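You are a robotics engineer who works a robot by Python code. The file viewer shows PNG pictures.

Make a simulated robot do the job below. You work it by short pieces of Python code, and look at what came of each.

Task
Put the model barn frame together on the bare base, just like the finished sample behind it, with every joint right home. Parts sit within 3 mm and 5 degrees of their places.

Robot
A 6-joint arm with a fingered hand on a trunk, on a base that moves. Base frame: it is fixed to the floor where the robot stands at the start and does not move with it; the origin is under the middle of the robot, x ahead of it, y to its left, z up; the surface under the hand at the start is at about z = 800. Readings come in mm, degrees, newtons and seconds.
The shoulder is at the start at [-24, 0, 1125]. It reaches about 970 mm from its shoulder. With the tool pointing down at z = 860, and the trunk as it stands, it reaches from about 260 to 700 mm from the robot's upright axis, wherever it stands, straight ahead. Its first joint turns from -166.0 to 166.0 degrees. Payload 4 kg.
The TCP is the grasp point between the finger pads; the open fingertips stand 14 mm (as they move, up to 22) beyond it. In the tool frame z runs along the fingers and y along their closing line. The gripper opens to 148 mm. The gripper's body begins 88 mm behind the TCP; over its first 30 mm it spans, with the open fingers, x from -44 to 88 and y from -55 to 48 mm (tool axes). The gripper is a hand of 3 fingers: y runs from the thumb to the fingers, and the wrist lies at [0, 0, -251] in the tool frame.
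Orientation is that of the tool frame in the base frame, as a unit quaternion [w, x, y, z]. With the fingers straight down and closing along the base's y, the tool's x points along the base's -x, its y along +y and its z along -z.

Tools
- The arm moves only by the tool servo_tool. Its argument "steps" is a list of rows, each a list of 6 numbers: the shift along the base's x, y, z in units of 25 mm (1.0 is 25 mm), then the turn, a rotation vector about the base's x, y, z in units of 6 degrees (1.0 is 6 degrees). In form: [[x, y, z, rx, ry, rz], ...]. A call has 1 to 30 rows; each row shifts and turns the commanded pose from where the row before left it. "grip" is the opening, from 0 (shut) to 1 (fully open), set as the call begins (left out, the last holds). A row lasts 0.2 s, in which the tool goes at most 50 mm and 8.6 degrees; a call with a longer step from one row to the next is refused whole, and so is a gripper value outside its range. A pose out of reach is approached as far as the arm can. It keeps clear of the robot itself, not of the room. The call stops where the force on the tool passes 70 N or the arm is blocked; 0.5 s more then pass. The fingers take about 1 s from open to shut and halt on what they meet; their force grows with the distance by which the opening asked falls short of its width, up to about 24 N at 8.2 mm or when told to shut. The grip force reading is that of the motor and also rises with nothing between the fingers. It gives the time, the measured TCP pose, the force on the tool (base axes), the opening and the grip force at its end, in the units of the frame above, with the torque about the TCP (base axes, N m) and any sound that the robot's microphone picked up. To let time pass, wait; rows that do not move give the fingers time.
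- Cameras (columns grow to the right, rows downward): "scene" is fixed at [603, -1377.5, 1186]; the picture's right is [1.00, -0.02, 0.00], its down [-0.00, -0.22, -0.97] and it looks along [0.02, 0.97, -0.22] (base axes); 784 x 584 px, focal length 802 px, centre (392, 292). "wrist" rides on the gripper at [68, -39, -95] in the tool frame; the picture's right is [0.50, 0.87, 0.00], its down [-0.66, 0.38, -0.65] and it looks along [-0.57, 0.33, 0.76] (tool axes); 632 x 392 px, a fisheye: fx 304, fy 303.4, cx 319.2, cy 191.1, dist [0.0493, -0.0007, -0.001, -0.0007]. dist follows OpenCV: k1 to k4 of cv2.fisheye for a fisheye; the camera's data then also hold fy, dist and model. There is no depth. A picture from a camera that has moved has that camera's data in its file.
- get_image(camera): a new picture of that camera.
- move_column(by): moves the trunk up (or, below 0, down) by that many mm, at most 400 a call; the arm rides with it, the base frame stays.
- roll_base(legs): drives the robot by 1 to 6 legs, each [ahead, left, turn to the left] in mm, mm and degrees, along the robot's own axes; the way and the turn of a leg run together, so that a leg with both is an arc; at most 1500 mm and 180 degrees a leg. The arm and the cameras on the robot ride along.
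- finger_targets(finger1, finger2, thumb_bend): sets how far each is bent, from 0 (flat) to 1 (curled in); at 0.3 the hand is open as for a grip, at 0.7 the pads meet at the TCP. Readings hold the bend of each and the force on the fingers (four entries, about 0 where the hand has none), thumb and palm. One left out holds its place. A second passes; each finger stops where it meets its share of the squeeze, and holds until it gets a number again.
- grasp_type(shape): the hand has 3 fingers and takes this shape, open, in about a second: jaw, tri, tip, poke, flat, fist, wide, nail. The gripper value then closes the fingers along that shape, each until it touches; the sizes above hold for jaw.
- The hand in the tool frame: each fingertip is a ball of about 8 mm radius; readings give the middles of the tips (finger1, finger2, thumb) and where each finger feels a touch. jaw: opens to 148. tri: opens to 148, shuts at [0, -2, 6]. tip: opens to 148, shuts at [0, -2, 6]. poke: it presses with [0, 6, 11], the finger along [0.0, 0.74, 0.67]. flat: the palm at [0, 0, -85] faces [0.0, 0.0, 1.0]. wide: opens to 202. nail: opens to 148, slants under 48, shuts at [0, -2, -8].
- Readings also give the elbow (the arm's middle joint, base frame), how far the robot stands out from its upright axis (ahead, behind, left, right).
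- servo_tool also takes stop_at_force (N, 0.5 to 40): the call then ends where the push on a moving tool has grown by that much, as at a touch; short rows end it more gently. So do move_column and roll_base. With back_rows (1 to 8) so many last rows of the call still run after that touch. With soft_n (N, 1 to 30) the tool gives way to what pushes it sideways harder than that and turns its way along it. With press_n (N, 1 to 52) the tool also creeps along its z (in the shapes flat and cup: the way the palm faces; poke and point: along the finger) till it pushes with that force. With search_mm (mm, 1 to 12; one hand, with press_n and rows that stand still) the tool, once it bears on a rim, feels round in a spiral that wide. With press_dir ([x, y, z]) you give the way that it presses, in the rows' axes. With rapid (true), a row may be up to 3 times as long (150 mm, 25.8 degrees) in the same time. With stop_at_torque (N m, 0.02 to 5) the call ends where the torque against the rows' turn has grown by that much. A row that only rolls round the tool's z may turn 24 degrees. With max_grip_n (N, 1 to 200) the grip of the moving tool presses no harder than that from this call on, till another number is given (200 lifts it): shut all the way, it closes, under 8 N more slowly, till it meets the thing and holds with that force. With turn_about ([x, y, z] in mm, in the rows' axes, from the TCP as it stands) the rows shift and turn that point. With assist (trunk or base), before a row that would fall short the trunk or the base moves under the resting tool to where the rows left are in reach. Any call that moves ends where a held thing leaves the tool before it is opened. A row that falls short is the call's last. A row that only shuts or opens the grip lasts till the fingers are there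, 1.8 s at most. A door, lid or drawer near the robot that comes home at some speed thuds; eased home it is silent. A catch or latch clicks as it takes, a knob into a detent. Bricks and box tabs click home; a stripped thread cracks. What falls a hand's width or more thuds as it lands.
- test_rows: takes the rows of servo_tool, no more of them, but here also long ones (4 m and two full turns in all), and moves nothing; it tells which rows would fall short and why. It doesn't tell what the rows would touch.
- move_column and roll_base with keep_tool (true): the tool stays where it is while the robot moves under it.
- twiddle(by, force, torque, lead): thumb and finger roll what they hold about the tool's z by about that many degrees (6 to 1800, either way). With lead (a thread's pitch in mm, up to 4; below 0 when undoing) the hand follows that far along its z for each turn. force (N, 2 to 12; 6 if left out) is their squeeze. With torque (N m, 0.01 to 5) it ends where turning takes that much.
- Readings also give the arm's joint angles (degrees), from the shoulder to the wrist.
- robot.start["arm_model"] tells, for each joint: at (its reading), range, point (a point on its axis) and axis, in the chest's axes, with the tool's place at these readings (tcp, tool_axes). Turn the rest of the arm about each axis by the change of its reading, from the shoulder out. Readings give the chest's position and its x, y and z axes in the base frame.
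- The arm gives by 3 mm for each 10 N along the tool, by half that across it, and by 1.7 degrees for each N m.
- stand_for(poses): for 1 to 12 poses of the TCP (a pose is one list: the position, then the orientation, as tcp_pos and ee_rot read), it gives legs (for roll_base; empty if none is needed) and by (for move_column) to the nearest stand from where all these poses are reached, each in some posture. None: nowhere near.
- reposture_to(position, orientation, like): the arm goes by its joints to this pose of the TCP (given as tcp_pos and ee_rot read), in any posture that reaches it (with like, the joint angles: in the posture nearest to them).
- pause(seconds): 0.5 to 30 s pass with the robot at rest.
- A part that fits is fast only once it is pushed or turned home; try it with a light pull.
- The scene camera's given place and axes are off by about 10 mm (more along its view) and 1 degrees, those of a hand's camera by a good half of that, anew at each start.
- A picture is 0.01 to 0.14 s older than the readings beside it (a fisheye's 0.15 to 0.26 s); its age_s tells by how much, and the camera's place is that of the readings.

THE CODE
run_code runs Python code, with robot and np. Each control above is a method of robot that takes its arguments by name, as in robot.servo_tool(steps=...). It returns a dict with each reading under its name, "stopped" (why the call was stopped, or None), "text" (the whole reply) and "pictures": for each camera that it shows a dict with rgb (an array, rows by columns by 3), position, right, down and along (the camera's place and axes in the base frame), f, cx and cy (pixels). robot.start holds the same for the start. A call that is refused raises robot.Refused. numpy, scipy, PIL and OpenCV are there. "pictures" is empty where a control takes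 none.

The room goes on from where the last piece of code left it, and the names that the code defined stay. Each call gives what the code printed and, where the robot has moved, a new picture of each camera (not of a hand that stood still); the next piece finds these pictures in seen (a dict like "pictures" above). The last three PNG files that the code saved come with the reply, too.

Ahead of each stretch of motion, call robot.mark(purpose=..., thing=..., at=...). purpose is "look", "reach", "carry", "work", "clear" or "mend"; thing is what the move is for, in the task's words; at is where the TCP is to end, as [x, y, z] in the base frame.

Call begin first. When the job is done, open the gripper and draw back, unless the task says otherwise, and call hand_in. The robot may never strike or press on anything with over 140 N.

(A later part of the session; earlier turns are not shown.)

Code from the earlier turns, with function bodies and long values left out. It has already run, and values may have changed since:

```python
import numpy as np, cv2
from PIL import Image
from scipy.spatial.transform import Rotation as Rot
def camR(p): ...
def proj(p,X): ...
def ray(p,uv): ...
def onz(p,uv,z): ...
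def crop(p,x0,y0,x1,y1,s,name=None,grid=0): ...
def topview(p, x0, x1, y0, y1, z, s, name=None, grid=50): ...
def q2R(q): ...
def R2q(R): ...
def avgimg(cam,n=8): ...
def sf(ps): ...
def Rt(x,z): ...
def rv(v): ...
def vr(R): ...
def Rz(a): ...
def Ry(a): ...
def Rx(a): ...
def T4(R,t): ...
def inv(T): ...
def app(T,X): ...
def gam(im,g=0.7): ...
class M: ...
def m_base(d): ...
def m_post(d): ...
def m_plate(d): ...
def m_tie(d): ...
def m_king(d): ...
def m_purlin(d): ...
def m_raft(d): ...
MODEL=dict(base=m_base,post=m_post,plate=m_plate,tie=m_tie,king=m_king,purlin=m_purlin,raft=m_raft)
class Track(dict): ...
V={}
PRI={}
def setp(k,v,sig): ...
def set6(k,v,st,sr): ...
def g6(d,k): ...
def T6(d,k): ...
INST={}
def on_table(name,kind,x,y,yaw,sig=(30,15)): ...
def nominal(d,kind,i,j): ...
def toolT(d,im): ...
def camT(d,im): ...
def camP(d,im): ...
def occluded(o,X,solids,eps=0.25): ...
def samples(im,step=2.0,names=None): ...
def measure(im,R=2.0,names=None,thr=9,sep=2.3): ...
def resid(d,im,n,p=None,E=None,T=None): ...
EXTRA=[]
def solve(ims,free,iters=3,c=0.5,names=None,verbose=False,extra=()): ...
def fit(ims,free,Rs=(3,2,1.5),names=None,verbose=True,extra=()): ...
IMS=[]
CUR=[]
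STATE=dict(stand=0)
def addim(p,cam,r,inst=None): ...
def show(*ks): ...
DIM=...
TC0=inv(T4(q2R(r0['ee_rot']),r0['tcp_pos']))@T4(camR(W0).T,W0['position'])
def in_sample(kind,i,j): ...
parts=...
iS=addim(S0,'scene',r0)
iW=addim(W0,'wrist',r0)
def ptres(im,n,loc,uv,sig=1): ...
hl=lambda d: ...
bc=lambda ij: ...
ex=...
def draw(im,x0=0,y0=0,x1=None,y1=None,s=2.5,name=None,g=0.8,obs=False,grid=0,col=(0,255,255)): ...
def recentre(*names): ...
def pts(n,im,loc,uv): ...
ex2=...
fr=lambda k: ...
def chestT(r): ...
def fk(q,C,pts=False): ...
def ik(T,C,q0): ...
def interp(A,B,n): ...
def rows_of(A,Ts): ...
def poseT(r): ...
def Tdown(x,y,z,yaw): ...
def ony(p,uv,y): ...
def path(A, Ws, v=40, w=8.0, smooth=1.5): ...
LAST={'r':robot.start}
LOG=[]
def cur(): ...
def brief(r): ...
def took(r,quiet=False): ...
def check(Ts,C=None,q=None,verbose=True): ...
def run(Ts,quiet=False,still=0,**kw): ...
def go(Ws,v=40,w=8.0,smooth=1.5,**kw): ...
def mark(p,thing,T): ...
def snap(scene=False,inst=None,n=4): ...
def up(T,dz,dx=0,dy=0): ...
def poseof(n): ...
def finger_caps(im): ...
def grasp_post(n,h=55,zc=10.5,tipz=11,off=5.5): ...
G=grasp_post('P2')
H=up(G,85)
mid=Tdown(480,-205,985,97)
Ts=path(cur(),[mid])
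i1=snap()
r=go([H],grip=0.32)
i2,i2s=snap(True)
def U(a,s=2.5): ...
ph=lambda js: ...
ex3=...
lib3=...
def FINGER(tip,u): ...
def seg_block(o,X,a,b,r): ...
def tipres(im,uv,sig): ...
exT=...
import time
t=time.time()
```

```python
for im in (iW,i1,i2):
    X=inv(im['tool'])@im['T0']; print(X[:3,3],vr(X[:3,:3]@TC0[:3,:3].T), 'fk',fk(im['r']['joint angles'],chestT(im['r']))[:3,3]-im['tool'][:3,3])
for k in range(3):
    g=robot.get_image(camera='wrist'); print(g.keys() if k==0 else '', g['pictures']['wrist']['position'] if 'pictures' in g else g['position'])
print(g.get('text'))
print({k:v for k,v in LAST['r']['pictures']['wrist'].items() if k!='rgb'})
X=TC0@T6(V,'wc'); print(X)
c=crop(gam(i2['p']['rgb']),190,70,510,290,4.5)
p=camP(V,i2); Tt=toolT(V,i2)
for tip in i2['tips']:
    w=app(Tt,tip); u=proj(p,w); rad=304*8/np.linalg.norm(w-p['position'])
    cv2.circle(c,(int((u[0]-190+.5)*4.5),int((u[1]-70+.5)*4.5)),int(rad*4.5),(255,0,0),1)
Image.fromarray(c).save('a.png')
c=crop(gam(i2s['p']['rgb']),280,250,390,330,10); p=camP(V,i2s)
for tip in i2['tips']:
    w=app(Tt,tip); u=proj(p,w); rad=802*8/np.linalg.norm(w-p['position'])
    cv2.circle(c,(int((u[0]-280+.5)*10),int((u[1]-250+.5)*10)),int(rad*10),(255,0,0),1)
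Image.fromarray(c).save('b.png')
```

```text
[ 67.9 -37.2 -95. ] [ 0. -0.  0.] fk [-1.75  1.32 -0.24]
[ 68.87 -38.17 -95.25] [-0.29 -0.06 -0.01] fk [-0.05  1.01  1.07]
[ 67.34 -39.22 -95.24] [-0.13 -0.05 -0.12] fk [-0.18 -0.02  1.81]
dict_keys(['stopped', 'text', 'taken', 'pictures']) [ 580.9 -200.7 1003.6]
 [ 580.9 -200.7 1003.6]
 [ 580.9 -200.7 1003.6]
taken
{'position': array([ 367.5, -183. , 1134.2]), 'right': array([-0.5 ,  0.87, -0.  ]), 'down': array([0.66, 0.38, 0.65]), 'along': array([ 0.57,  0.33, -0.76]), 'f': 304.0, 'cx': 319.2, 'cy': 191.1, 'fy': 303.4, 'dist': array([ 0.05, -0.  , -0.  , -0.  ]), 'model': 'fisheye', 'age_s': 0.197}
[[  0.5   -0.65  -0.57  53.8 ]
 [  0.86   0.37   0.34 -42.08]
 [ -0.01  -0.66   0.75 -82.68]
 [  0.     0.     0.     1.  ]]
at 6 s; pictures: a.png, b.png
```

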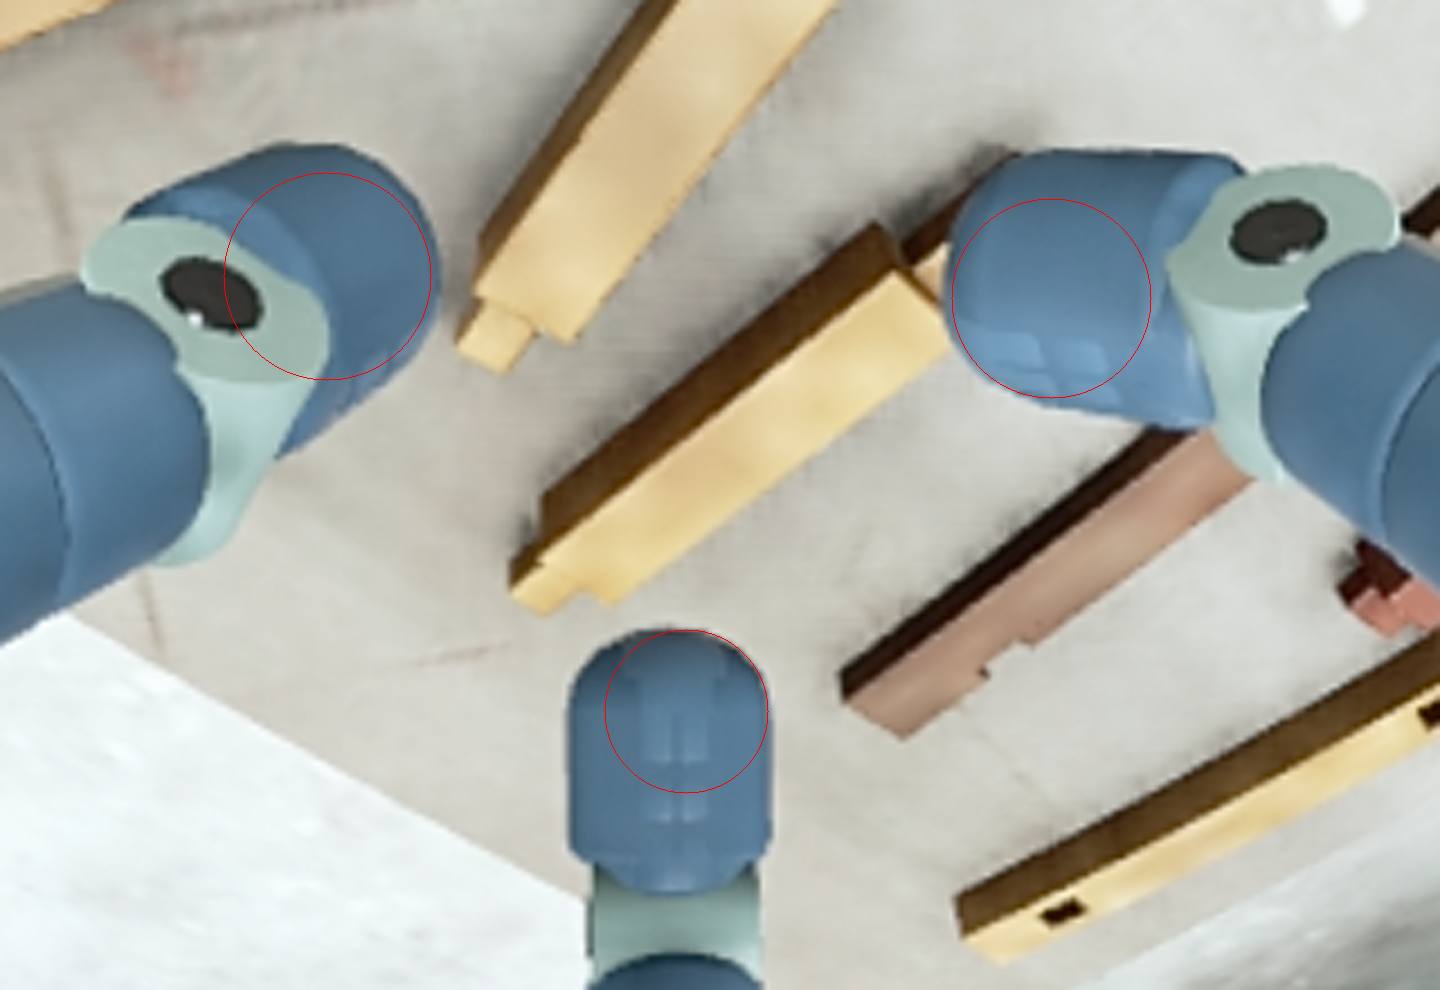

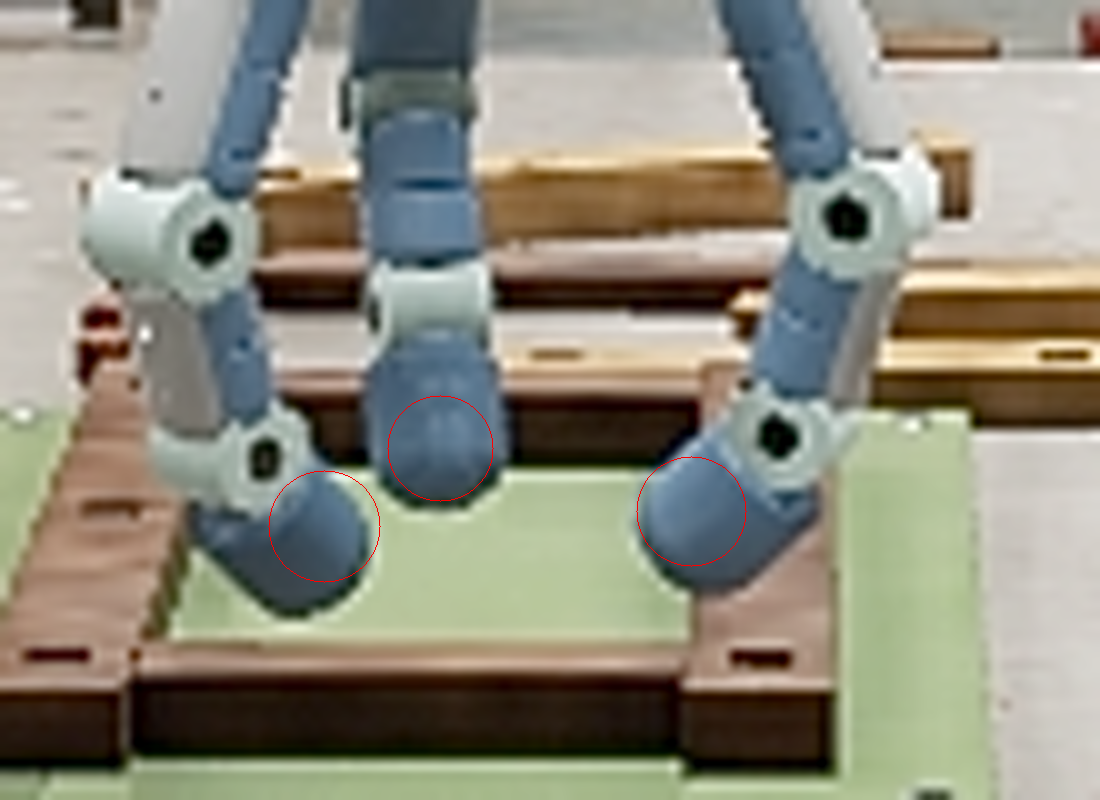

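```python
e=np.radians(40.77); 
TC0=T4(np.stack([[.5,.8660254,0],np.cos(e)*np.array([-.8660254,.5,0])+[0,0,-np.sin(e)],np.sin(e)*np.array([-.8660254,.5,0])+[0,0,np.cos(e)]],1),[67.8,-39.15,-95.1])
def orth(T):
    u,s,vt=np.linalg.svd(T[:3,:3]); return T4(u@vt,T[:3,3])
for im in (iW,i1,i2):
    im['tool_r']=poseT(im['r']); im['tool']=orth(im['T0'])@inv(TC0); X=inv(im['tool_r'])@im['tool']; print(im['tool'][:3,3],X[:3,3],vr(X[:3,:3]),vr(im['tool'][:3,:3]@np.diag([1,-1,-1])))
iS['tool']=iW['tool']; i2s['tool']=i2['tool']
EXTRA[:]=[]
setp('K1.x',584,20); setp('K1.y',-447,20); setp('K1.a',195,10)
for n in ('P6',): V[n+'.x']+=8
setp('R1.y',472,20); setp('R1.x',655,20)
PRI['tz']=(800,1.5)
for k in V:
    if k.startswith('im'): V[k]=0
fit([iS,iW,i1,i2],lambda k:True,Rs=(3,2,1.5,1.5))
for f in exT: print(f(V))
show('sc','wc','base','smp',*DIM); show(*parts); show('im1','im2','im3')
```

```text
[ 435.35 -143.95 1039.1 ] [0.05 1.85 0.1 ] [ 0.04 -0.02  0.03] [ -0.03   0.06 179.97]
[ 480.56 -203.82  985.51] [ 0.92  1.38 -0.41] [-0.25 -0.08  0.02] [-0.13 -0.15 96.95]
[ 525.15 -256.51  908.99] [-0.52  0.19 -0.29] [-0.09 -0.07 -0.09] [-0.21  0.29 15.04]
n 9572 med 0.18 step 0.421
n 9550 med 0.179 step 0.145
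[-2.66  1.96  1.42 -2.34  1.17  1.61]
[-3.75  2.19  0.81 -2.39  1.15  1.69]
[-3.04  1.11 -0.14 -2.11  1.86  1.35]
[ 2.    2.19 -1.73  1.69  0.64  2.44]
[-3.91  0.67  2.81 -0.43  0.07  3.56]
tz=800.28(1.47)  sill_h=15.69(0.09)  span=120.33(0.36)  sill_w=25.73(0.13)  sill_l=249.68(0.74)  brd_w=200.25(0.61)  brd_l=300.12(0.89)  brd_t=11.80(0.09)  cs_y=105.08(0.32)  cs_w=19.42(0.15)  cs_d=0.05(0.10)  bay=105.21(0.31)  hole=11.10(0.14)  hole2=10.71(0.19)  hole3=10.61(0.27)  post_w=17.12(0.06)  ten=8.88(0.06)  post_l=80.80(0.25)  ten_b=12.80(0.09)  ten_t=24.22(0.13)  pl_l=259.51(0.78)  pl_w=20.10(0.20)  pl_h=13.76(0.08)  tie_l=207.73(0.65)  tie_w=19.17(0.17)  tie_h=17.36(0.09)  foot=88.36(0.35)  k_w=17.41(0.13)  k_ten=8.82(0.28)  k_l=45.10(0.22)  k_bt=10.32(0.38)  k_bw=14.04(0.44)  k_b=11.46(0.39)  k_t=7.60(0.23)  u_l=270.10(0.81)  u_nw=9.96(0.24)  u_nd=3.92(0.13)  u_h=19.24(0.10)  u_t=9.11(0.06)  r_t=10.21(0.10)  r_k=0.69(0.00)  r_top=77.54(0.29)  r_bot=50.95(0.23)  r_nw=10.41(0.33)  r_px=54.98(0.21)  r_fw=9.51(0.68)  r_end=101.78(0.34)  r_sw=10.25(0.54)  r_nz=65.46(0.26)  r_pz=30.35(0.19)  r_fl=10.10(0.50)  r_sz=60.39(0.41)  sc.0=3.34(5.45)  sc.1=4.11(1.49)  sc.2=-8.86(3.71)  sc.3=-0.35(0.01)  sc.4=-0.43(0.26)  sc.5=-0.86(0.06)  wc.0=-9.81(0.46)  wc.1=0.38(1.07)  wc.2=13.31(1.34)  wc.3=-0.60(0.07)  wc.4=0.52(0.19)  wc.5=0.12(0.21)  base.x=496.41(1.26)  base.y=47.48(0.83)  base.a=1.62(0.27)  smp.x=817.86(1.19)  smp.y=-113.28(1.70)  smp.a=39.70(0.27)
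P1.x=459.61(0.33)  P1.y=-176.55(0.29)  P1.a=153.67(0.27)  P2.x=523.46(0.40)  P2.y=-264.36(0.41)  P2.a=12.68(0.27)  P3.x=491.01(0.55)  P3.y=-316.66(0.42)  P3.a=2.26(0.28)  P4.x=833.08(1.73)  P4.y=-497.21(1.94)  P4.a=5.08(0.32)  P5.x=594.03(2.46)  P5.y=300.80(1.69)  P5.a=9.52(0.45)  P6.x=804.24(3.32)  P6.y=448.48(2.99)  P6.a=-74.11(0.91)  A1.x=560.42(1.33)  A1.y=-489.49(0.97)  A1.a=-0.72(0.28)  A2.x=610.84(2.22)  A2.y=242.67(1.57)  A2.a=3.44(0.33)  T1.x=879.25(1.39)  T1.y=-336.18(2.00)  T1.a=1.56(0.29)  T2.x=732.30(1.79)  T2.y=120.63(1.65)  T2.a=2.25(0.37)  T3.x=489.86(3.00)  T3.y=422.30(2.06)  T3.a=19.64(0.64)  K1.x=586.00(1.17)  K1.y=-447.51(0.95)  K1.a=192.23(0.46)  K2.x=420.37(2.34)  K2.y=281.10(1.70)  K2.a=72.12(0.84)  K3.x=721.43(2.57)  K3.y=297.06(2.00)  K3.a=11.69(1.08)  U1.x=595.83(0.90)  U1.y=-379.84(0.83)  U1.a=6.94(0.27)  U2.x=833.80(1.51)  U2.y=-431.98(1.87)  U2.a=1.66(0.27)  U3.x=533.09(2.64)  U3.y=332.56(1.73)  U3.a=179.65(0.40)  R1.x=652.55(3.29)  R1.y=473.97(2.35)  R1.a=-79.71(0.46)  R2.x=780.10(2.43)  R2.y=255.27(2.08)  R2.a=-88.42(0.34)  R3.x=885.89(2.79)  R3.y=299.79(2.55)  R3.a=-88.70(0.40)
im1.0=-0.16(0.37)  im1.1=0.07(0.36)  im1.2=0.09(0.30)  im1.3=-0.10(0.07)  im1.4=0.00(0.07)  im1.5=0.23(0.07)  im2.0=0.11(0.31)  im2.1=-0.24(0.30)  im2.2=0.20(0.25)  im2.3=-0.08(0.07)  im2.4=0.00(0.07)  im2.5=0.04(0.07)  im3.0=0.03(0.36)  im3.1=0.16(0.36)  im3.2=-0.28(0.31)  im3.3=0.14(0.07)  im3.4=-0.01(0.08)  im3.5=-0.29(0.07)
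at 6 s; pictures: none, as the robot has not moved
```

```python
LAST['r']=i2['r']
def cur():
    p=robot.get_image(camera='wrist')['pictures']['wrist']; return orth(T4(camR(p).T,p['position']))@inv(TC0)
def addim(p,cam,r,inst=None):
    im=dict(id=len(IMS),cam=cam,p=p,tool=cur(),tips=r['fingertips'],stand=STATE['stand'],inst=list(inst or CUR),T0=T4(camR(p).T,p['position']),r={k:v for k,v in r.items() if k not in('pictures','text')})
    set6('im%d'%im['id'],np.zeros(6),.5,.15); IMS.append(im); return im
def steps(ds,**kw):
    q=kw.pop('quiet',False); R=[[float(x) for x in np.r_[np.array(d[:3])/25,np.array(d[3:] if len(d)>3 else [0,0,0])/6]] for d in ds]
    return took(robot.servo_tool(steps=R,**kw),q)
G=grasp_post('P2',h=56,zc=9,tipz=6,off=6.5); print(G)
mark('reach','post',G)
r=go([up(G,30),up(G,7)],v=[30,15],grip=0.275); print(cur()[:3,3],r['fingertips'])
i3=snap()
r=steps([[0,0,-1.2]]*10+[[0,0,1.5],[0,0,1.5]],stop_at_force=2.5,back_rows=2); print(r['text']); print(cur()[:3,3])
```

```text
[[   0.98    0.22    0.    540.11]
 [   0.22   -0.98    0.   -267.27]
 [   0.      0.     -1.    815.28]
 [   0.      0.      0.      1.  ]]
t 7.2 stop None tcp [540.7, -266.3, 822.1] F [-0.5, 0.3, 0.5] Tq [-0.05, -0.02, -0.01] grip 40.1 0.1
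[ 540.56 -267.65  821.79] [[24.0, 14.2, 6.3], [-23.8, 13.7, 5.6], [-0.4, -28.6, 5.0]]
t 9.9 stop None tcp [541.1, -267.0, 819.3] F [-0.4, 0.2, 0.2] Tq [-0.01, 0.0, 0.01] grip 40.2 0.1
time_s: 9.9
tcp_pos: [541.1, -267.0, 819.3]
ee_rot: [0.001, 0.994, 0.112, 0.0]
force: [-0.4, 0.2, 0.2]
wrist_torque: [-0.01, 0.0, 0.01]
grip_width: 40.2
finger_force: 0.1
shape: jaw
bend: [0.59, 0.59, 0.59]
finger forces: [0.1, 0.0, 0.1, 0.0, 0.0, 0.0]
fingertips: [[24.0, 14.2, 6.3], [-23.8, 13.7, 5.6], [-0.4, -28.6, 5.0]]
joint angles: [25.2, 53.8, 0.0, 72.1, 4.3, 47.2, 49.3]
elbow: [290.6, -138.1, 1273.9]
joints allow a turn about the tool's z of: [120.0, -220.0]
a touch in row 8; it went on from row 11
trunk travel left (down, up): [-275.0, 42.0]
robot x, y, heading: [1.2, 0.9, 0.1]
stands out: [624.0, 278.0, 350.0, 322.0]
chest position: [-55.0, 0.7, 1130.0]
chest axes: [[0.9912, 0.0, -0.1322], [0.0, 1.0, 0.0], [0.1322, 0.0, 0.9912]]
[ 539.36 -267.    818.17]
at 10 s; pictures: scene, wrist
```

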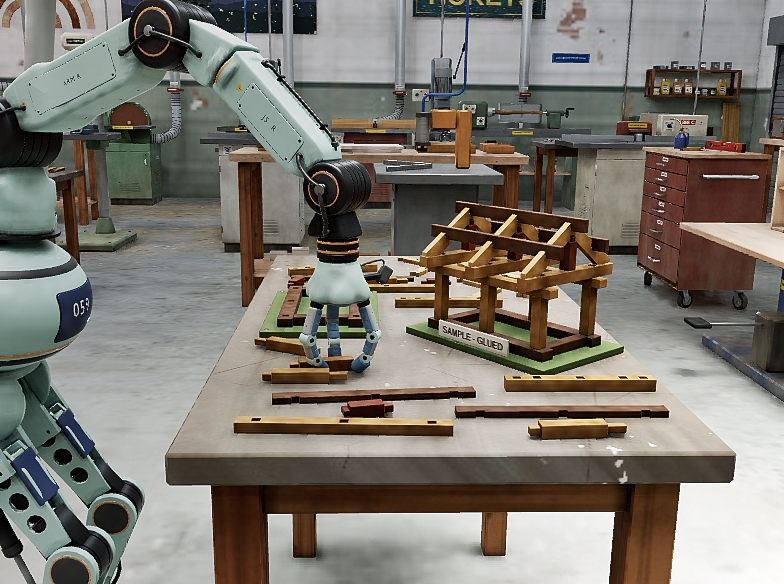

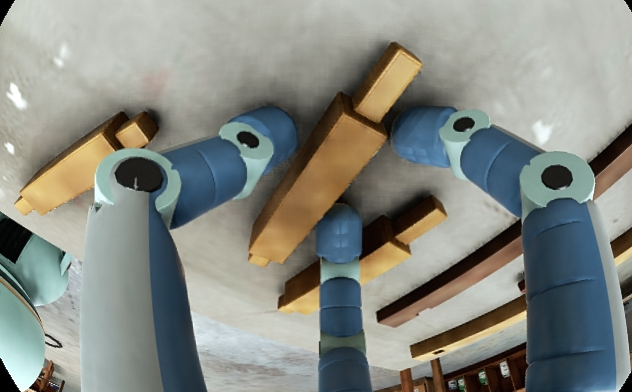

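```python
def cur():
    p=robot.get_image(camera='wrist')['pictures']['wrist']; A=orth(T4(camR(p).T,p['position']))@inv(TC0); return interp(A,poseT(LAST['r']),2)[0]
for im in (iW,i1,i2,i3): im['tool']=interp(orth(im['T0'])@inv(TC0),poseT(im['r']),2)[0]
r=steps([[0,0,-2],[0,0,0],[0,0,0],[0,0,0]],grip=0.0)
print(r['text'])
i4=snap()
crop(i4['p'],200,20,470,300,4.5,'a.png');
```

```text
t 11.2 stop None tcp [540.6, -268.6, 816.3] F [0.0, 0.0, -0.7] Tq [0.01, 0.0, 0.0] grip 21.3 23.8
time_s: 11.2
tcp_pos: [540.6, -268.6, 816.3]
ee_rot: [0.001, 0.994, 0.112, 0.0]
force: [0.0, 0.0, -0.7]
mean force: [0.02, 0.01, 0.01]
wrist_torque: [0.01, 0.0, 0.0]
grip_width: 21.3
finger_force: 23.8
shape: jaw
bend: [0.71, 0.71, 0.63]
finger forces: [0.1, 14.3, 0.0, 0.1, 17.3, 0.0]
fingertips: [[5.6, 8.7, 2.9], [-5.6, 8.2, 2.2], [-0.4, -20.2, 4.9]]
touch: [-, [-4.2, 5.4, 3.5], [0.5, -15.2, 4.3]]
joint angles: [25.2, 54.0, 0.0, 72.0, 4.3, 47.1, 49.3]
elbow: [291.9, -136.6, 1272.8]
joints allow a turn about the tool's z of: [120.0, -220.0]
trunk travel left (down, up): [-275.0, 42.0]
robot x, y, heading: [1.2, 0.9, 0.1]
stands out: [624.0, 278.0, 350.0, 322.0]
chest position: [-55.0, 0.7, 1130.0]
chest axes: [[0.9912, 0.0, -0.1322], [0.0, 1.0, 0.0], [0.1322, 0.0, 0.9912]]
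at 11 s; pictures: scene, wrist, a.png
```

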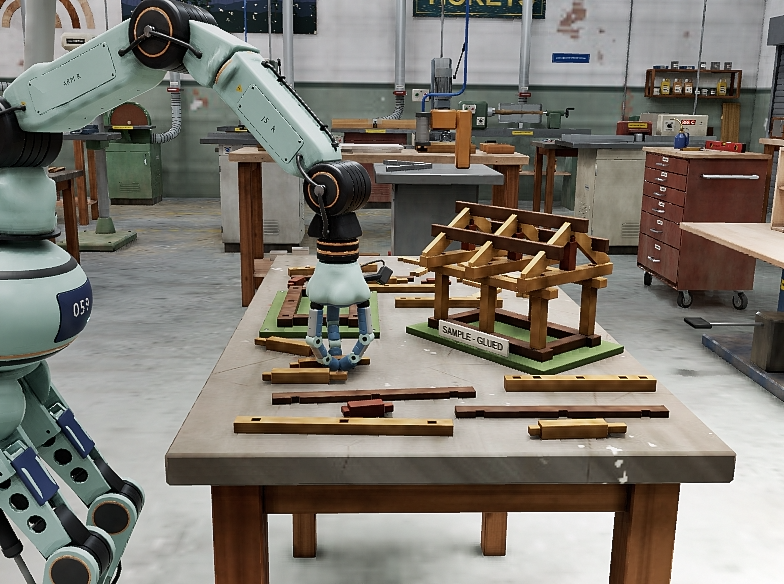

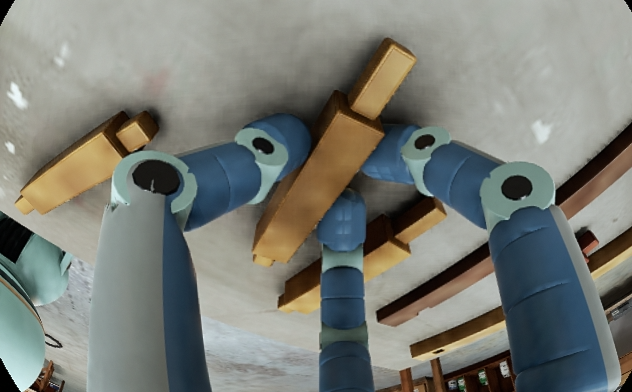

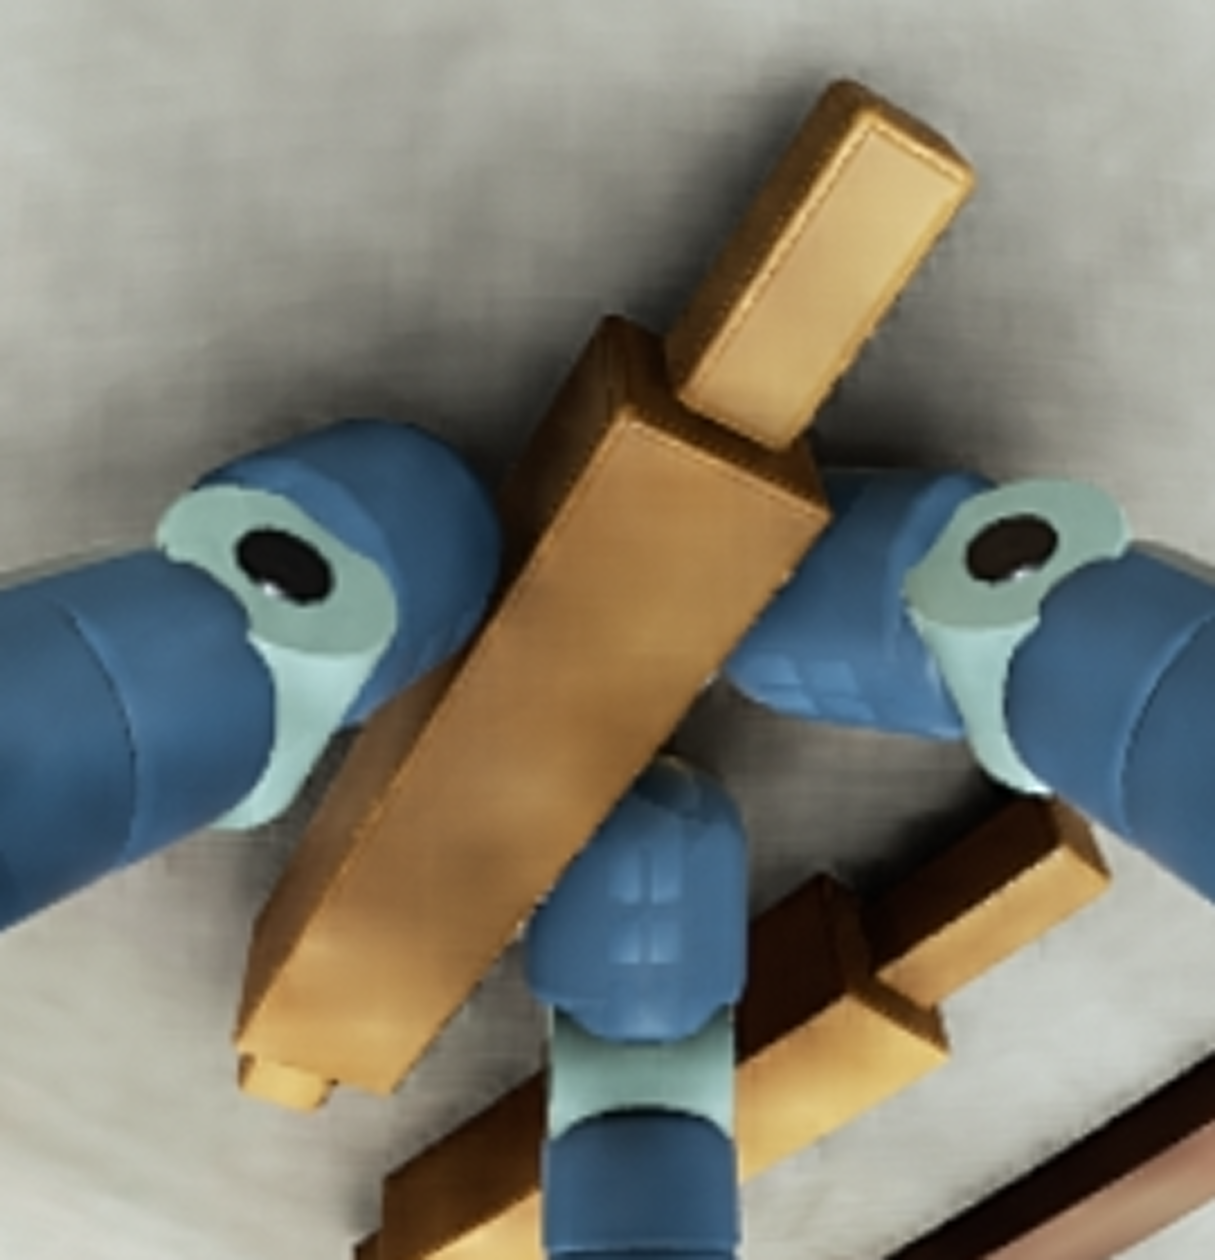

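```python
def in_hand(name,kind,Th,st=2,sr=3):
    set6(name,np.zeros(6),st,sr); INST[name]=(kind,lambda d,im: (toolT(d,im) if im is not None else cur())@Th@T6(d,name)); HELD[name]=Th
HELD={}
def held(name): return HELD[name]@T6(V,name)
def swap(a,b): CUR[CUR.index(a)]=b
def hand_spheres(tips):
    S=[]
    for k,(a,b,r) in enumerate(finger_caps(dict(tips=tips))):
        for s in (0.33,.66,1): S.append((*(a+(b-a)*s),[10,9.5,9.5][k%3],['f1','f2','th'][k//3]+str(k%3)))
    for a in (30,150,270): S.append((34*np.cos(np.radians(a)),34*np.sin(np.radians(a)),-102,16,'palm'))
    S+=[(0,0,-122,38,'palm'),(0,0,-150,32,'palm'),(0,0,-185,42,'wr'),(0,0,-251,60,'wr'),(73,-42,-103,20,'cam'),(60,-35,-122,12,'cam')]
    return np.array([s[:4] for s in S],float),[s[4] for s in S]
def world(excl=(),inst=None):
    W=[]
    for n in (inst or CUR):
        if n in excl or n in HELD: continue
        kind,f=INST[n]; T=f(V,None)
        for A,b in MODEL[kind](V).planes(): W.append((n,A@T[:3,:3].T,b+A@T[:3,:3].T@T[:3,3]))
    m=M(); m.box(-325,325,-600,600,-45,0); T=T4(Rz(1.7),[675,50,V['tz']])
    A,b=m.planes()[0]; W.append(('table',A@T[:3,:3].T,b+A@T[:3,:3].T@T[:3,3])); return W
def clear(Ts,hn=None,tips=None,excl=(),qs=None,C=None,top=4,inst=None):
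    S,lab=hand_spheres(tips if tips is not None else LAST['r']['fingertips'])
    if hn is not None:
        kind,Th=(INST[hn][0],held(hn)) if isinstance(hn,str) else hn
        E=app(Th,np.array(MODEL[kind](V).E)); P=np.concatenate([E[:,0]+(E[:,1]-E[:,0])*s for s in np.linspace(0,1,7)])
        S=np.vstack([S,np.c_[P,np.zeros(len(P))]]); lab=lab+['held']*len(P)
    W=world(excl,inst); X=[]
    for i,T in enumerate(Ts):
        x=np.c_[app(T,S[:,:3]),S[:,3]]
        if qs is not None:
            P=fk(qs[i],chestT(LAST['r']) if C is None else C,True)[1]; x=np.vstack([x]+[np.r_[P[4]+(P[2]-P[4])*s,48] for s in(.15,.3,.5,.7)])
        X.append(x)
    X=np.array(X); lab=lab+['arm']*4; best={}
    for n,A,b in W:
        h=X[...,:3]@A.T-b; d=np.where(h.max(-1)>0,np.sqrt((np.maximum(h,0)**2).sum(-1)),h.max(-1))-X[...,3]
        for sel in (np.array([l=='held' for l in lab[:X.shape[1]]]),np.array([l!='held' for l in lab[:X.shape[1]]])):
            if not sel.any(): continue
            dd=np.where(sel[None],d,1e9); i,j=np.unravel_index(dd.argmin(),dd.shape); key=(n,lab[j]=='held')
            if key not in best or dd[i,j]<best[key][0]: best[key]=(dd[i,j],n,lab[j],i)
    o=sorted(best.values())[:top]; print('  clear:',', '.join(f'{n}-{l} {d:.1f} @{i}' for d,n,l,i in o)); return o[0][0]
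def ikb(T,C,seed,tries=True):
    # best solution near a seed
    best=None; seed=np.array(seed,float)
    for j5,j6 in ((None,None),(0,50),(0,-60),(60,-60),(-60,-60),(70,60),(-70,60)):
        s=seed.copy()
        if j5 is not None: s[6]=np.clip(s[6]+s[4]-j5,-170,170); s[4]=j5; s[5]=j6
        q,e=ik(T,C,s); c=e*100+np.abs(q-seed)[[4,5,6]]@[1,.5,1]
        if best is None or c<best[0]: best=(c,q,e)
    return best[1],best[2]
def jpath(A,Ws,v=40,w=8.0,smooth=1.5,C=None,q0=None,seeds=None,dq=10):
    C=chestT(LAST['r']) if C is None else C; q,_=ik(A,C,LAST['r']['joint angles'] if q0 is None else q0); Q=[q]; B=A; K=10
    vs=v if hasattr(v,'__len__') else [v]*len(Ws)
    for k,(W,vv) in enumerate(zip(Ws,vs)):
        q1,e=ikb(W,C,q) if not(seeds and seeds.get(k) is not None) else ik(W,C,seeds[k])
        if e>.5: print('  waypoint',k,'out of reach',e.round(1),q1.round())
        ss=np.linspace(0,1,31); F=[fk(q+(q1-q)*s,C) for s in ss]
        t=np.r_[0,np.cumsum([max(np.linalg.norm(b[:3,3]-a[:3,3])/vv,np.linalg.norm(vr(b[:3,:3]@a[:3,:3].T))/w,np.abs(q1-q).max()/30/dq,1e-3) for a,b in zip(F,F[1:])])]
        n=int(np.ceil(t[-1]*K)); Q+=[q+(q1-q)*s for s in np.interp(np.arange(1,n+1)/n*t[-1],t,ss)]; q=q1
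    X=np.array(Q); m=max(1,int(smooth*K)); X=np.vstack([[X[0]]*(m-1),X,[X[-1]]*(m-1)])
    X=np.stack([np.convolve(X[:,i],np.ones(m)/m,'valid') for i in range(7)],1)
    n=int(np.ceil((len(X)-1)/K)); ii=np.arange(1,n+1)/n*(len(X)-1); X=np.stack([np.interp(ii,np.arange(len(X)),X[:,i]) for i in range(7)],1)
    print('  rows',n,'min',X.min(0).round(),'max',X.max(0).round(),'end',X[-1].round())
    return [fk(x,C) for x in X],X
def slotT(kind,i,j): return poseof('base')@nominal(V,kind,i,j)
def desc(T): return f'{T[:3,3].round(2)} rot {vr(T[:3,:3]).round(2)}'
fit([i3],lambda k:k.startswith('im%d.'%i3['id']),Rs=(5,3,2)); show('im%d'%i3['id'])
fit([iS,iW,i1,i2,i3],lambda k:True,Rs=(1.5,)); show('wc','tz','base','P2','post_','ten','ten_')
Th=inv(toolT(V,i3))@poseof('P2'); print(desc(Th))
Th=inv(i4['tool'])@poseof('P2'); in_hand('P2h','post',Th); swap('P2','P2h'); i4['inst']=list(CUR)
fit([i4],lambda k:k.startswith('im%d.'%i4['id']),Rs=(5,3,2),names=['P1','P3','U1','A1'])
fit([i4],lambda k:k.startswith('P2h'),Rs=(8,5,3,2,1.5),names=['P2h']); show('P2h'); print(held('P2h'))
draw(i3,0,0,632,392,2.5,'a.png',obs=True); draw(i4,200,20,470,300,4.5,'b.png',obs=True);
```

```text
n 984 med 0.225 step 0.007
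im5.0=0.74(0.04)  im5.1=0.78(0.02)  im5.2=-1.40(0.04)  im5.3=-0.10(0.02)  im5.4=-0.12(0.03)  im5.5=0.23(0.02)
n 10519 med 0.181 step 0.837
tz=800.23(1.47)  post_w=17.26(0.05)  ten=9.08(0.04)  post_l=80.88(0.19)  ten_b=12.94(0.07)  ten_t=24.43(0.09)  wc.0=-9.17(0.45)  wc.1=0.82(1.03)  wc.2=12.44(1.24)  wc.3=-0.67(0.06)  wc.4=0.57(0.18)  wc.5=0.09(0.20)  base.x=495.99(1.22)  base.y=48.06(0.66)  base.a=1.70(0.25)  P2.x=523.56(0.33)  P2.y=-264.74(0.35)  P2.a=12.73(0.25)
[-57.21  -6.29  13.82] rot [127.35  -0.32 127.15]
n 704 med 0.192 step 0.001
n 288 med 0.2 step 0.03
P2h.0=-1.87(0.11)  P2h.1=-2.58(0.05)  P2h.2=-0.80(0.05)  P2h.3=-2.86(0.05)  P2h.4=-0.81(0.12)  P2h.5=0.68(0.24)
[[  0.01  -0.05   1.   -56.24]
 [ -0.01  -1.    -0.05  -4.18]
 [  1.    -0.01  -0.02   6.55]
 [  0.     0.     0.     1.  ]]
at 11 s; pictures: a.png, b.png
```

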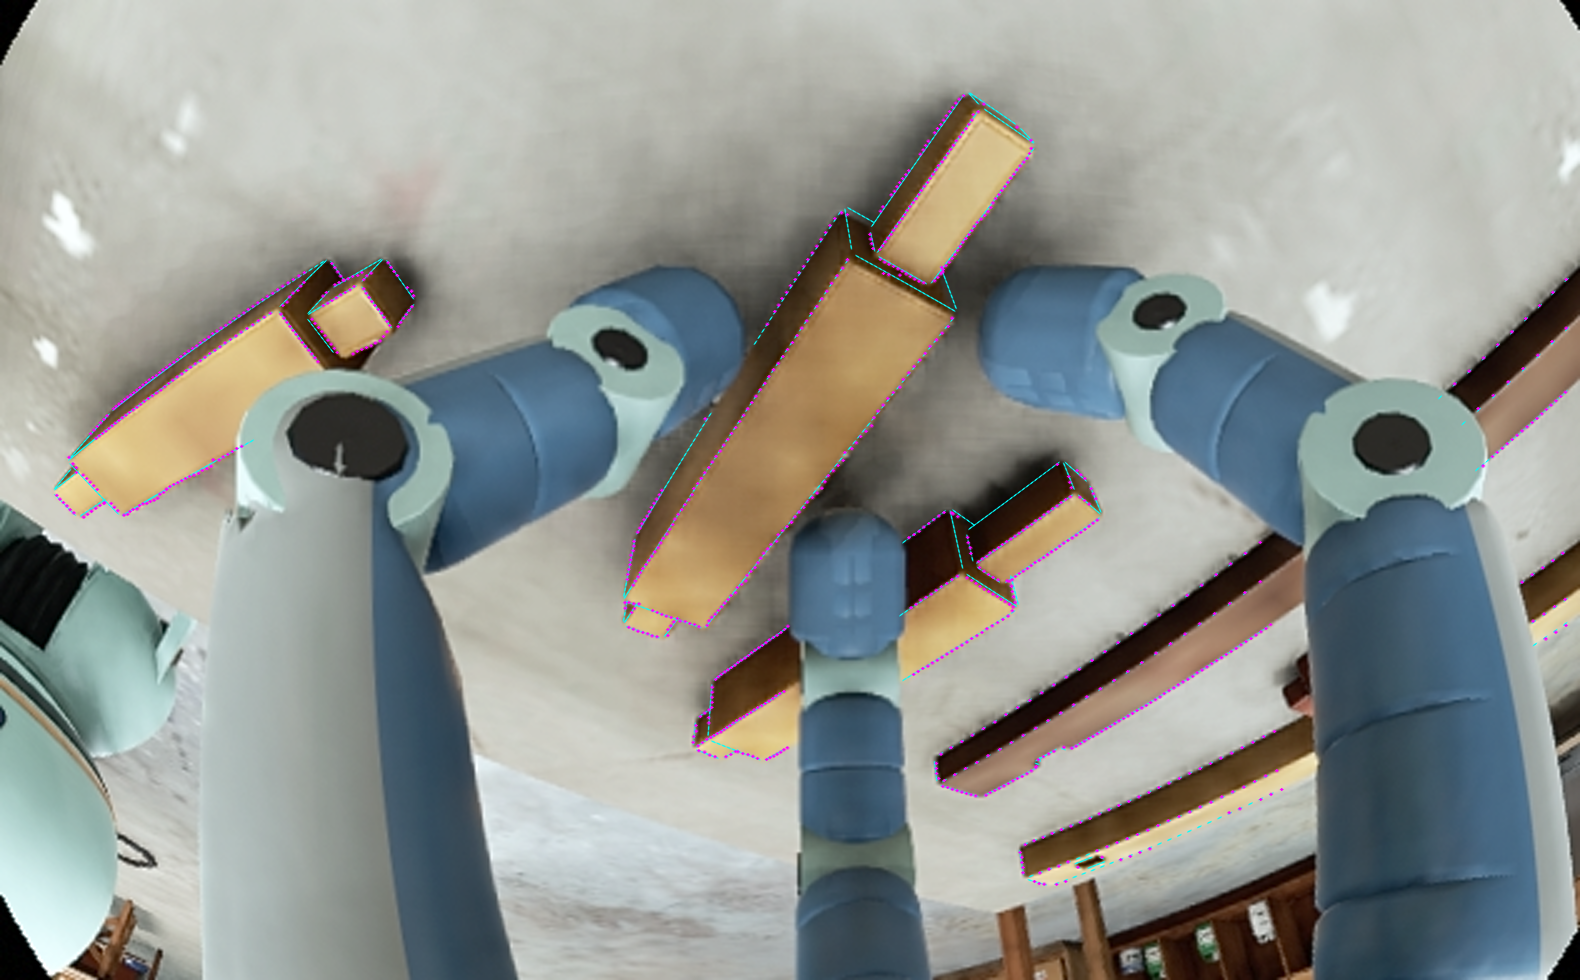

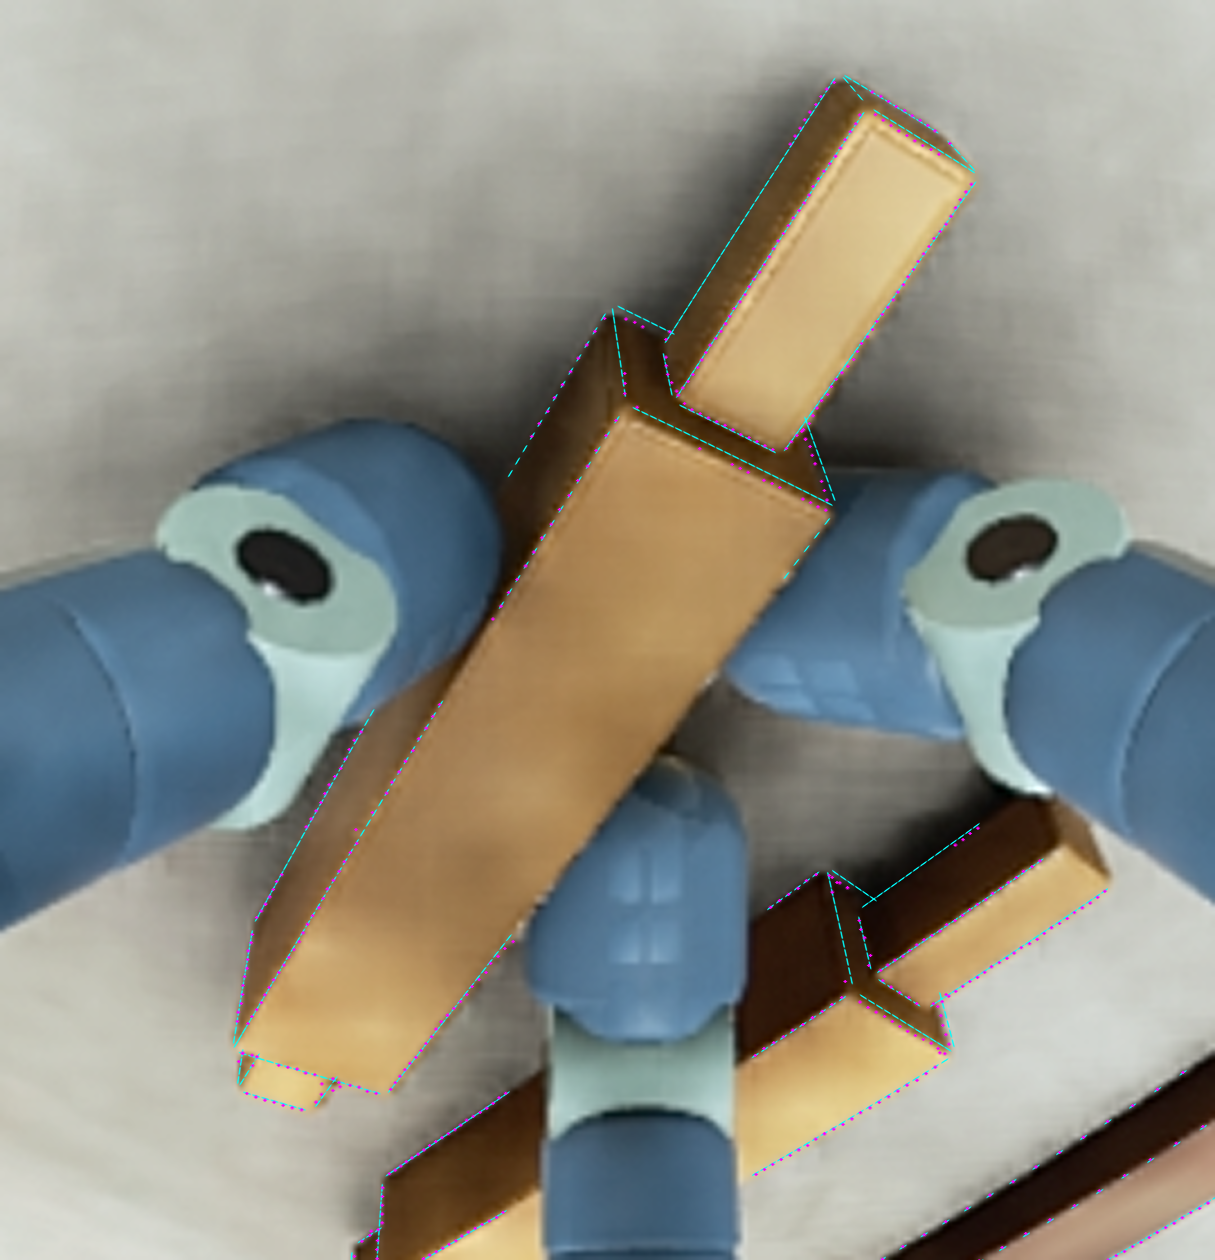

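```python
def tool_for(hn,Tpart): return Tpart@inv(held(hn))
GOAL=slotT('post',1,1); Tg=tool_for('P2h',GOAL); print(desc(Tg))
A=cur(); W1=up(A,70); Hv=up(Tg,13+14)
Ts,qs=jpath(A,[W1,up(Hv,30),Hv],v=[25,45,25])
clear(Ts[2:],'P2h',qs=qs[2:])
print(np.c_[qs,[T[:3,3] for T in Ts]].round())
print(robot.test_rows(steps=rows_of(A,Ts))['text'])
```

```text
[547.55 148.31 883.94] rot [-126.39    2.04 -124.42]
  rows 21 min [-23.  48.   0.  72.   4. -96.  49.] max [ 26.  56.   0. 125.  21.  52.  92.] end [-22.  56.   0. 123.  21. -96.  92.]
  clear: table-held -22.5 @11, smp-th2 -12.5 @7, smp-held -4.0 @8, Spost-11-held -1.4 @7
[[  25.   53.    0.   72.    4.   48.   49.  540. -268.  826.]
 [  25.   51.    0.   72.    4.   50.   49.  541. -268.  847.]
 [  26.   49.    0.   72.    4.   52.   49.  540. -268.  871.]
 [  25.   48.    0.   74.    4.   50.   50.  550. -258.  878.]
 [  22.   48.    0.   77.    5.   41.   53.  574. -232.  861.]
 [  18.   48.    0.   81.    7.   31.   56.  598. -202.  845.]
 [  15.   48.    0.   84.    8.   22.   58.  617. -171.  832.]
 [  12.   48.    0.   88.    9.   12.   61.  633. -139.  823.]
 [   9.   49.    0.   91.   10.    2.   64.  645. -108.  818.]
 [   6.   49.    0.   95.   11.   -7.   67.  653.  -77.  816.]
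 [   3.   49.    0.   98.   12.  -17.   70.  656.  -47.  818.]
 [  -1.   49.    0.  102.   14.  -27.   72.  656.  -18.  823.]
 [  -4.   50.    0.  105.   15.  -36.   75.  651.   10.  831.]
 [  -7.   50.    0.  109.   16.  -46.   78.  643.   37.  843.]
 [ -10.   50.    0.  112.   17.  -56.   81.  631.   62.  857.]
 [ -13.   50.    0.  116.   18.  -65.   83.  615.   86.  875.]
 [ -17.   51.    0.  119.   19.  -75.   86.  595.  108.  895.]
 [ -20.   51.    0.  123.   21.  -85.   89.  572.  130.  918.]
 [ -22.   52.    0.  125.   21.  -93.   91.  552.  145.  932.]
 [ -23.   55.    0.  124.   21.  -95.   92.  548.  148.  919.]
 [ -22.   56.    0.  123.   21.  -96.   92.  548.  148.  911.]]
every row is in reach
fingertips at the last pose, as now bent (base frame): [[552.0, 141.0, 916.0], [550.0, 141.0, 904.0], [553.0, 169.0, 911.0]]
at 11 s; pictures: scene, wrist
```

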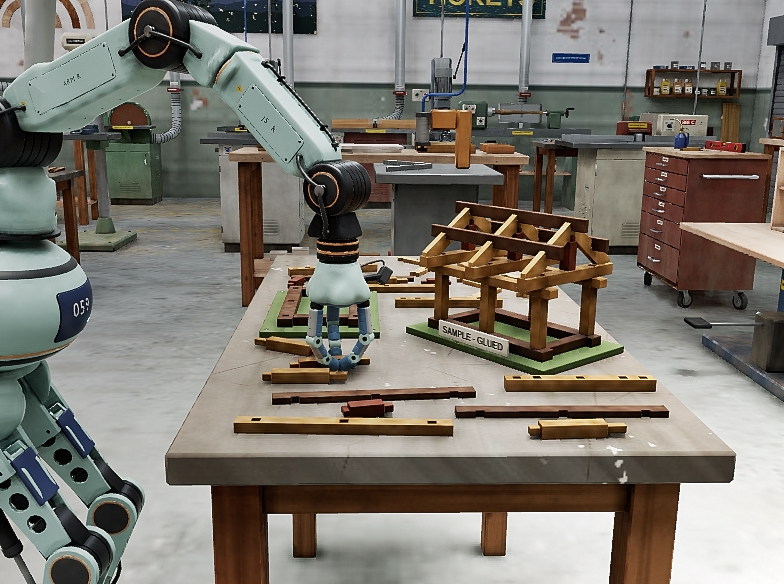

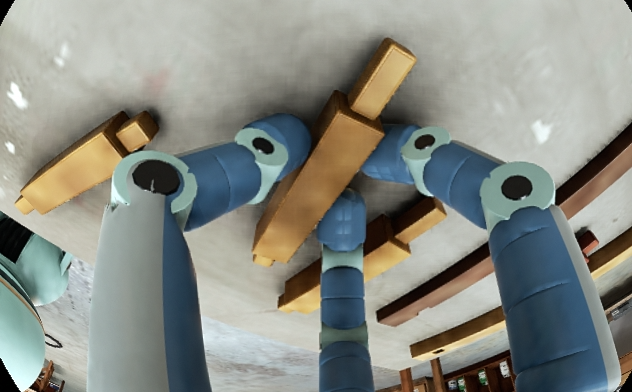

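```python
def ikpos(p,q,C):
    q=q.copy()
    for _ in range(12):
        T,P=fk(q,C,True); e=p-T[:3,3]
        if np.linalg.norm(e)<.01: break
        J=[]
        for i in(0,1,3): q2=q.copy(); q2[i]+=.01; J.append((fk(q2,C)[:3,3]-T[:3,3])/.01)
        J=np.array(J).T; q[[0,1,3]]+=np.clip(np.linalg.solve(J.T@J+1e-3*np.eye(3),J.T@e),-15,15)
    return q
def jpath(A,Ws,v=40,w=7.8,smooth=1.5,C=None,q0=None,seeds=None,dq=11):
    C=chestT(LAST['r']) if C is None else C; q,_=ik(A,C,LAST['r']['joint angles'] if q0 is None else q0); x=np.r_[q,A[:3,3]]; Q=[x]; K=10
    vs=v if hasattr(v,'__len__') else [v]*len(Ws)
    for k,(W,vv) in enumerate(zip(Ws,vs)):
        if np.ndim(W)==1: continue
        q1,e=ikb(W,C,x[:7]) if not(seeds and seeds.get(k) is not None) else ik(W,C,seeds[k])
        if e>.5: print('  waypoint',k,'out of reach',e.round(1),q1.round())
        x1=np.r_[q1,W[:3,3]]; ss=np.linspace(0,1,21)
        def at(s):
            y=x+(x1-x)*s
            if k>0 and np.ndim(Ws[k-1])==1: y[7:]+=np.array(Ws[k-1])*4*s*(1-s)   # a bow of the track
            return y
        qq=[ikpos(at(s)[7:],at(s)[:7],C) for s in ss]; F=[fk(a,C) for a in qq]
        t=np.r_[0,np.cumsum([max(np.linalg.norm(F[i+1][:3,3]-F[i][:3,3])/vv,np.linalg.norm(vr(F[i+1][:3,:3]@F[i][:3,:3].T))/w,np.abs(qq[i+1]-qq[i]).max()/dq,1e-3) for i in range(20)])]
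        n=int(np.ceil(t[-1]*K)); Q+=[at(s) for s in np.interp(np.arange(1,n+1)/n*t[-1],t,ss)]; x=x1
    X=np.array(Q); m=max(1,int(smooth*K)); X=np.vstack([[X[0]]*(m-1),X,[X[-1]]*(m-1)])
    X=np.stack([np.convolve(X[:,i],np.ones(m)/m,'valid') for i in range(10)],1)
    n=int(np.ceil((len(X)-1)/K)); ii=np.arange(1,n+1)/n*(len(X)-1); X=np.stack([np.interp(ii,np.arange(len(X)),X[:,i]) for i in range(10)],1)
    X=np.array([ikpos(y[7:],y[:7],C) for y in X])
    print('  rows',n,'min',X.min(0).round(),'max',X.max(0).round(),'end',X[-1].round())
    return [fk(x,C) for x in X],X
def tested(Ts,A=None):
    R=rows_of(cur() if A is None else A,Ts); 
    if len(R)>30:
        idx=np.unique(np.linspace(0,len(Ts)-1,30).round().astype(int)); R=rows_of(cur() if A is None else A,[Ts[i] for i in idx])
    t=robot.test_rows(steps=R)['text'].split('\n')[0]; print('  test:',t); return t.startswith('every')
Ts,qs=jpath(A,[W1,np.array([-10,0,25.]),up(Hv,20),Hv],v=[25,0,45,25])
c=clear(Ts[2:],'P2h',qs=qs[2:]); ok=tested(Ts)
if c>8 and ok:
    mark('carry','post',Hv); r=run(Ts); print(r['text'])
    i5,i5s=snap(True)
    draw(i5,name='a.png'); draw(i5s,200,200,420,340,6,'b.png')
```

```text
rows 19 min [-23.  24.   0.  72.   4. -96.  49.] max [ 26.  56.   0. 134.  21.  52.  92.] end [-22.  56.   0. 123.  21. -96.  92.]
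  clear: base-held 14.1 @16, base-palm 38.4 @16, table-held 41.7 @16, P3-held 46.9 @0
  test: every row is in reach
t 15.6 stop None tcp [547.7, 150.9, 911.0] F [-0.1, 0.1, -0.3] Tq [-0.02, 0.02, -0.01] grip 20.5 24.0
time_s: 15.6
tcp_pos: [547.7, 150.9, 911.0]
ee_rot: [-0.026, 0.71, -0.012, 0.704]
force: [-0.1, 0.1, -0.3]
wrist_torque: [-0.02, 0.02, -0.01]
grip_width: 20.5
finger_force: 24.0
shape: jaw
bend: [0.71, 0.71, 0.63]
finger forces: [0.1, 0.1, 0.0, 0.0, 23.0, 0.0]
fingertips: [[5.3, 7.9, 1.7], [-4.5, 8.3, 1.5], [0.1, -18.6, 4.3]]
touch: [-, -, [0.5, -14.8, 5.2]]
joint angles: [-22.7, 56.3, 0.0, 122.7, 21.5, -96.2, 92.5]
elbow: [302.3, 128.8, 1262.7]
joints allow a turn about the tool's z of: [80.0, -260.0]
trunk travel left (down, up): [-275.0, 42.0]
robot x, y, heading: [1.2, 0.9, 0.1]
stands out: [564.0, 278.0, 350.0, 260.0]
chest position: [-54.9, 0.6, 1130.0]
chest axes: [[0.9912, 0.0, -0.1323], [0.0, 1.0, 0.0], [0.1323, 0.0, 0.9912]]
at 16 s; pictures: scene, wrist, a.png, b.png
```

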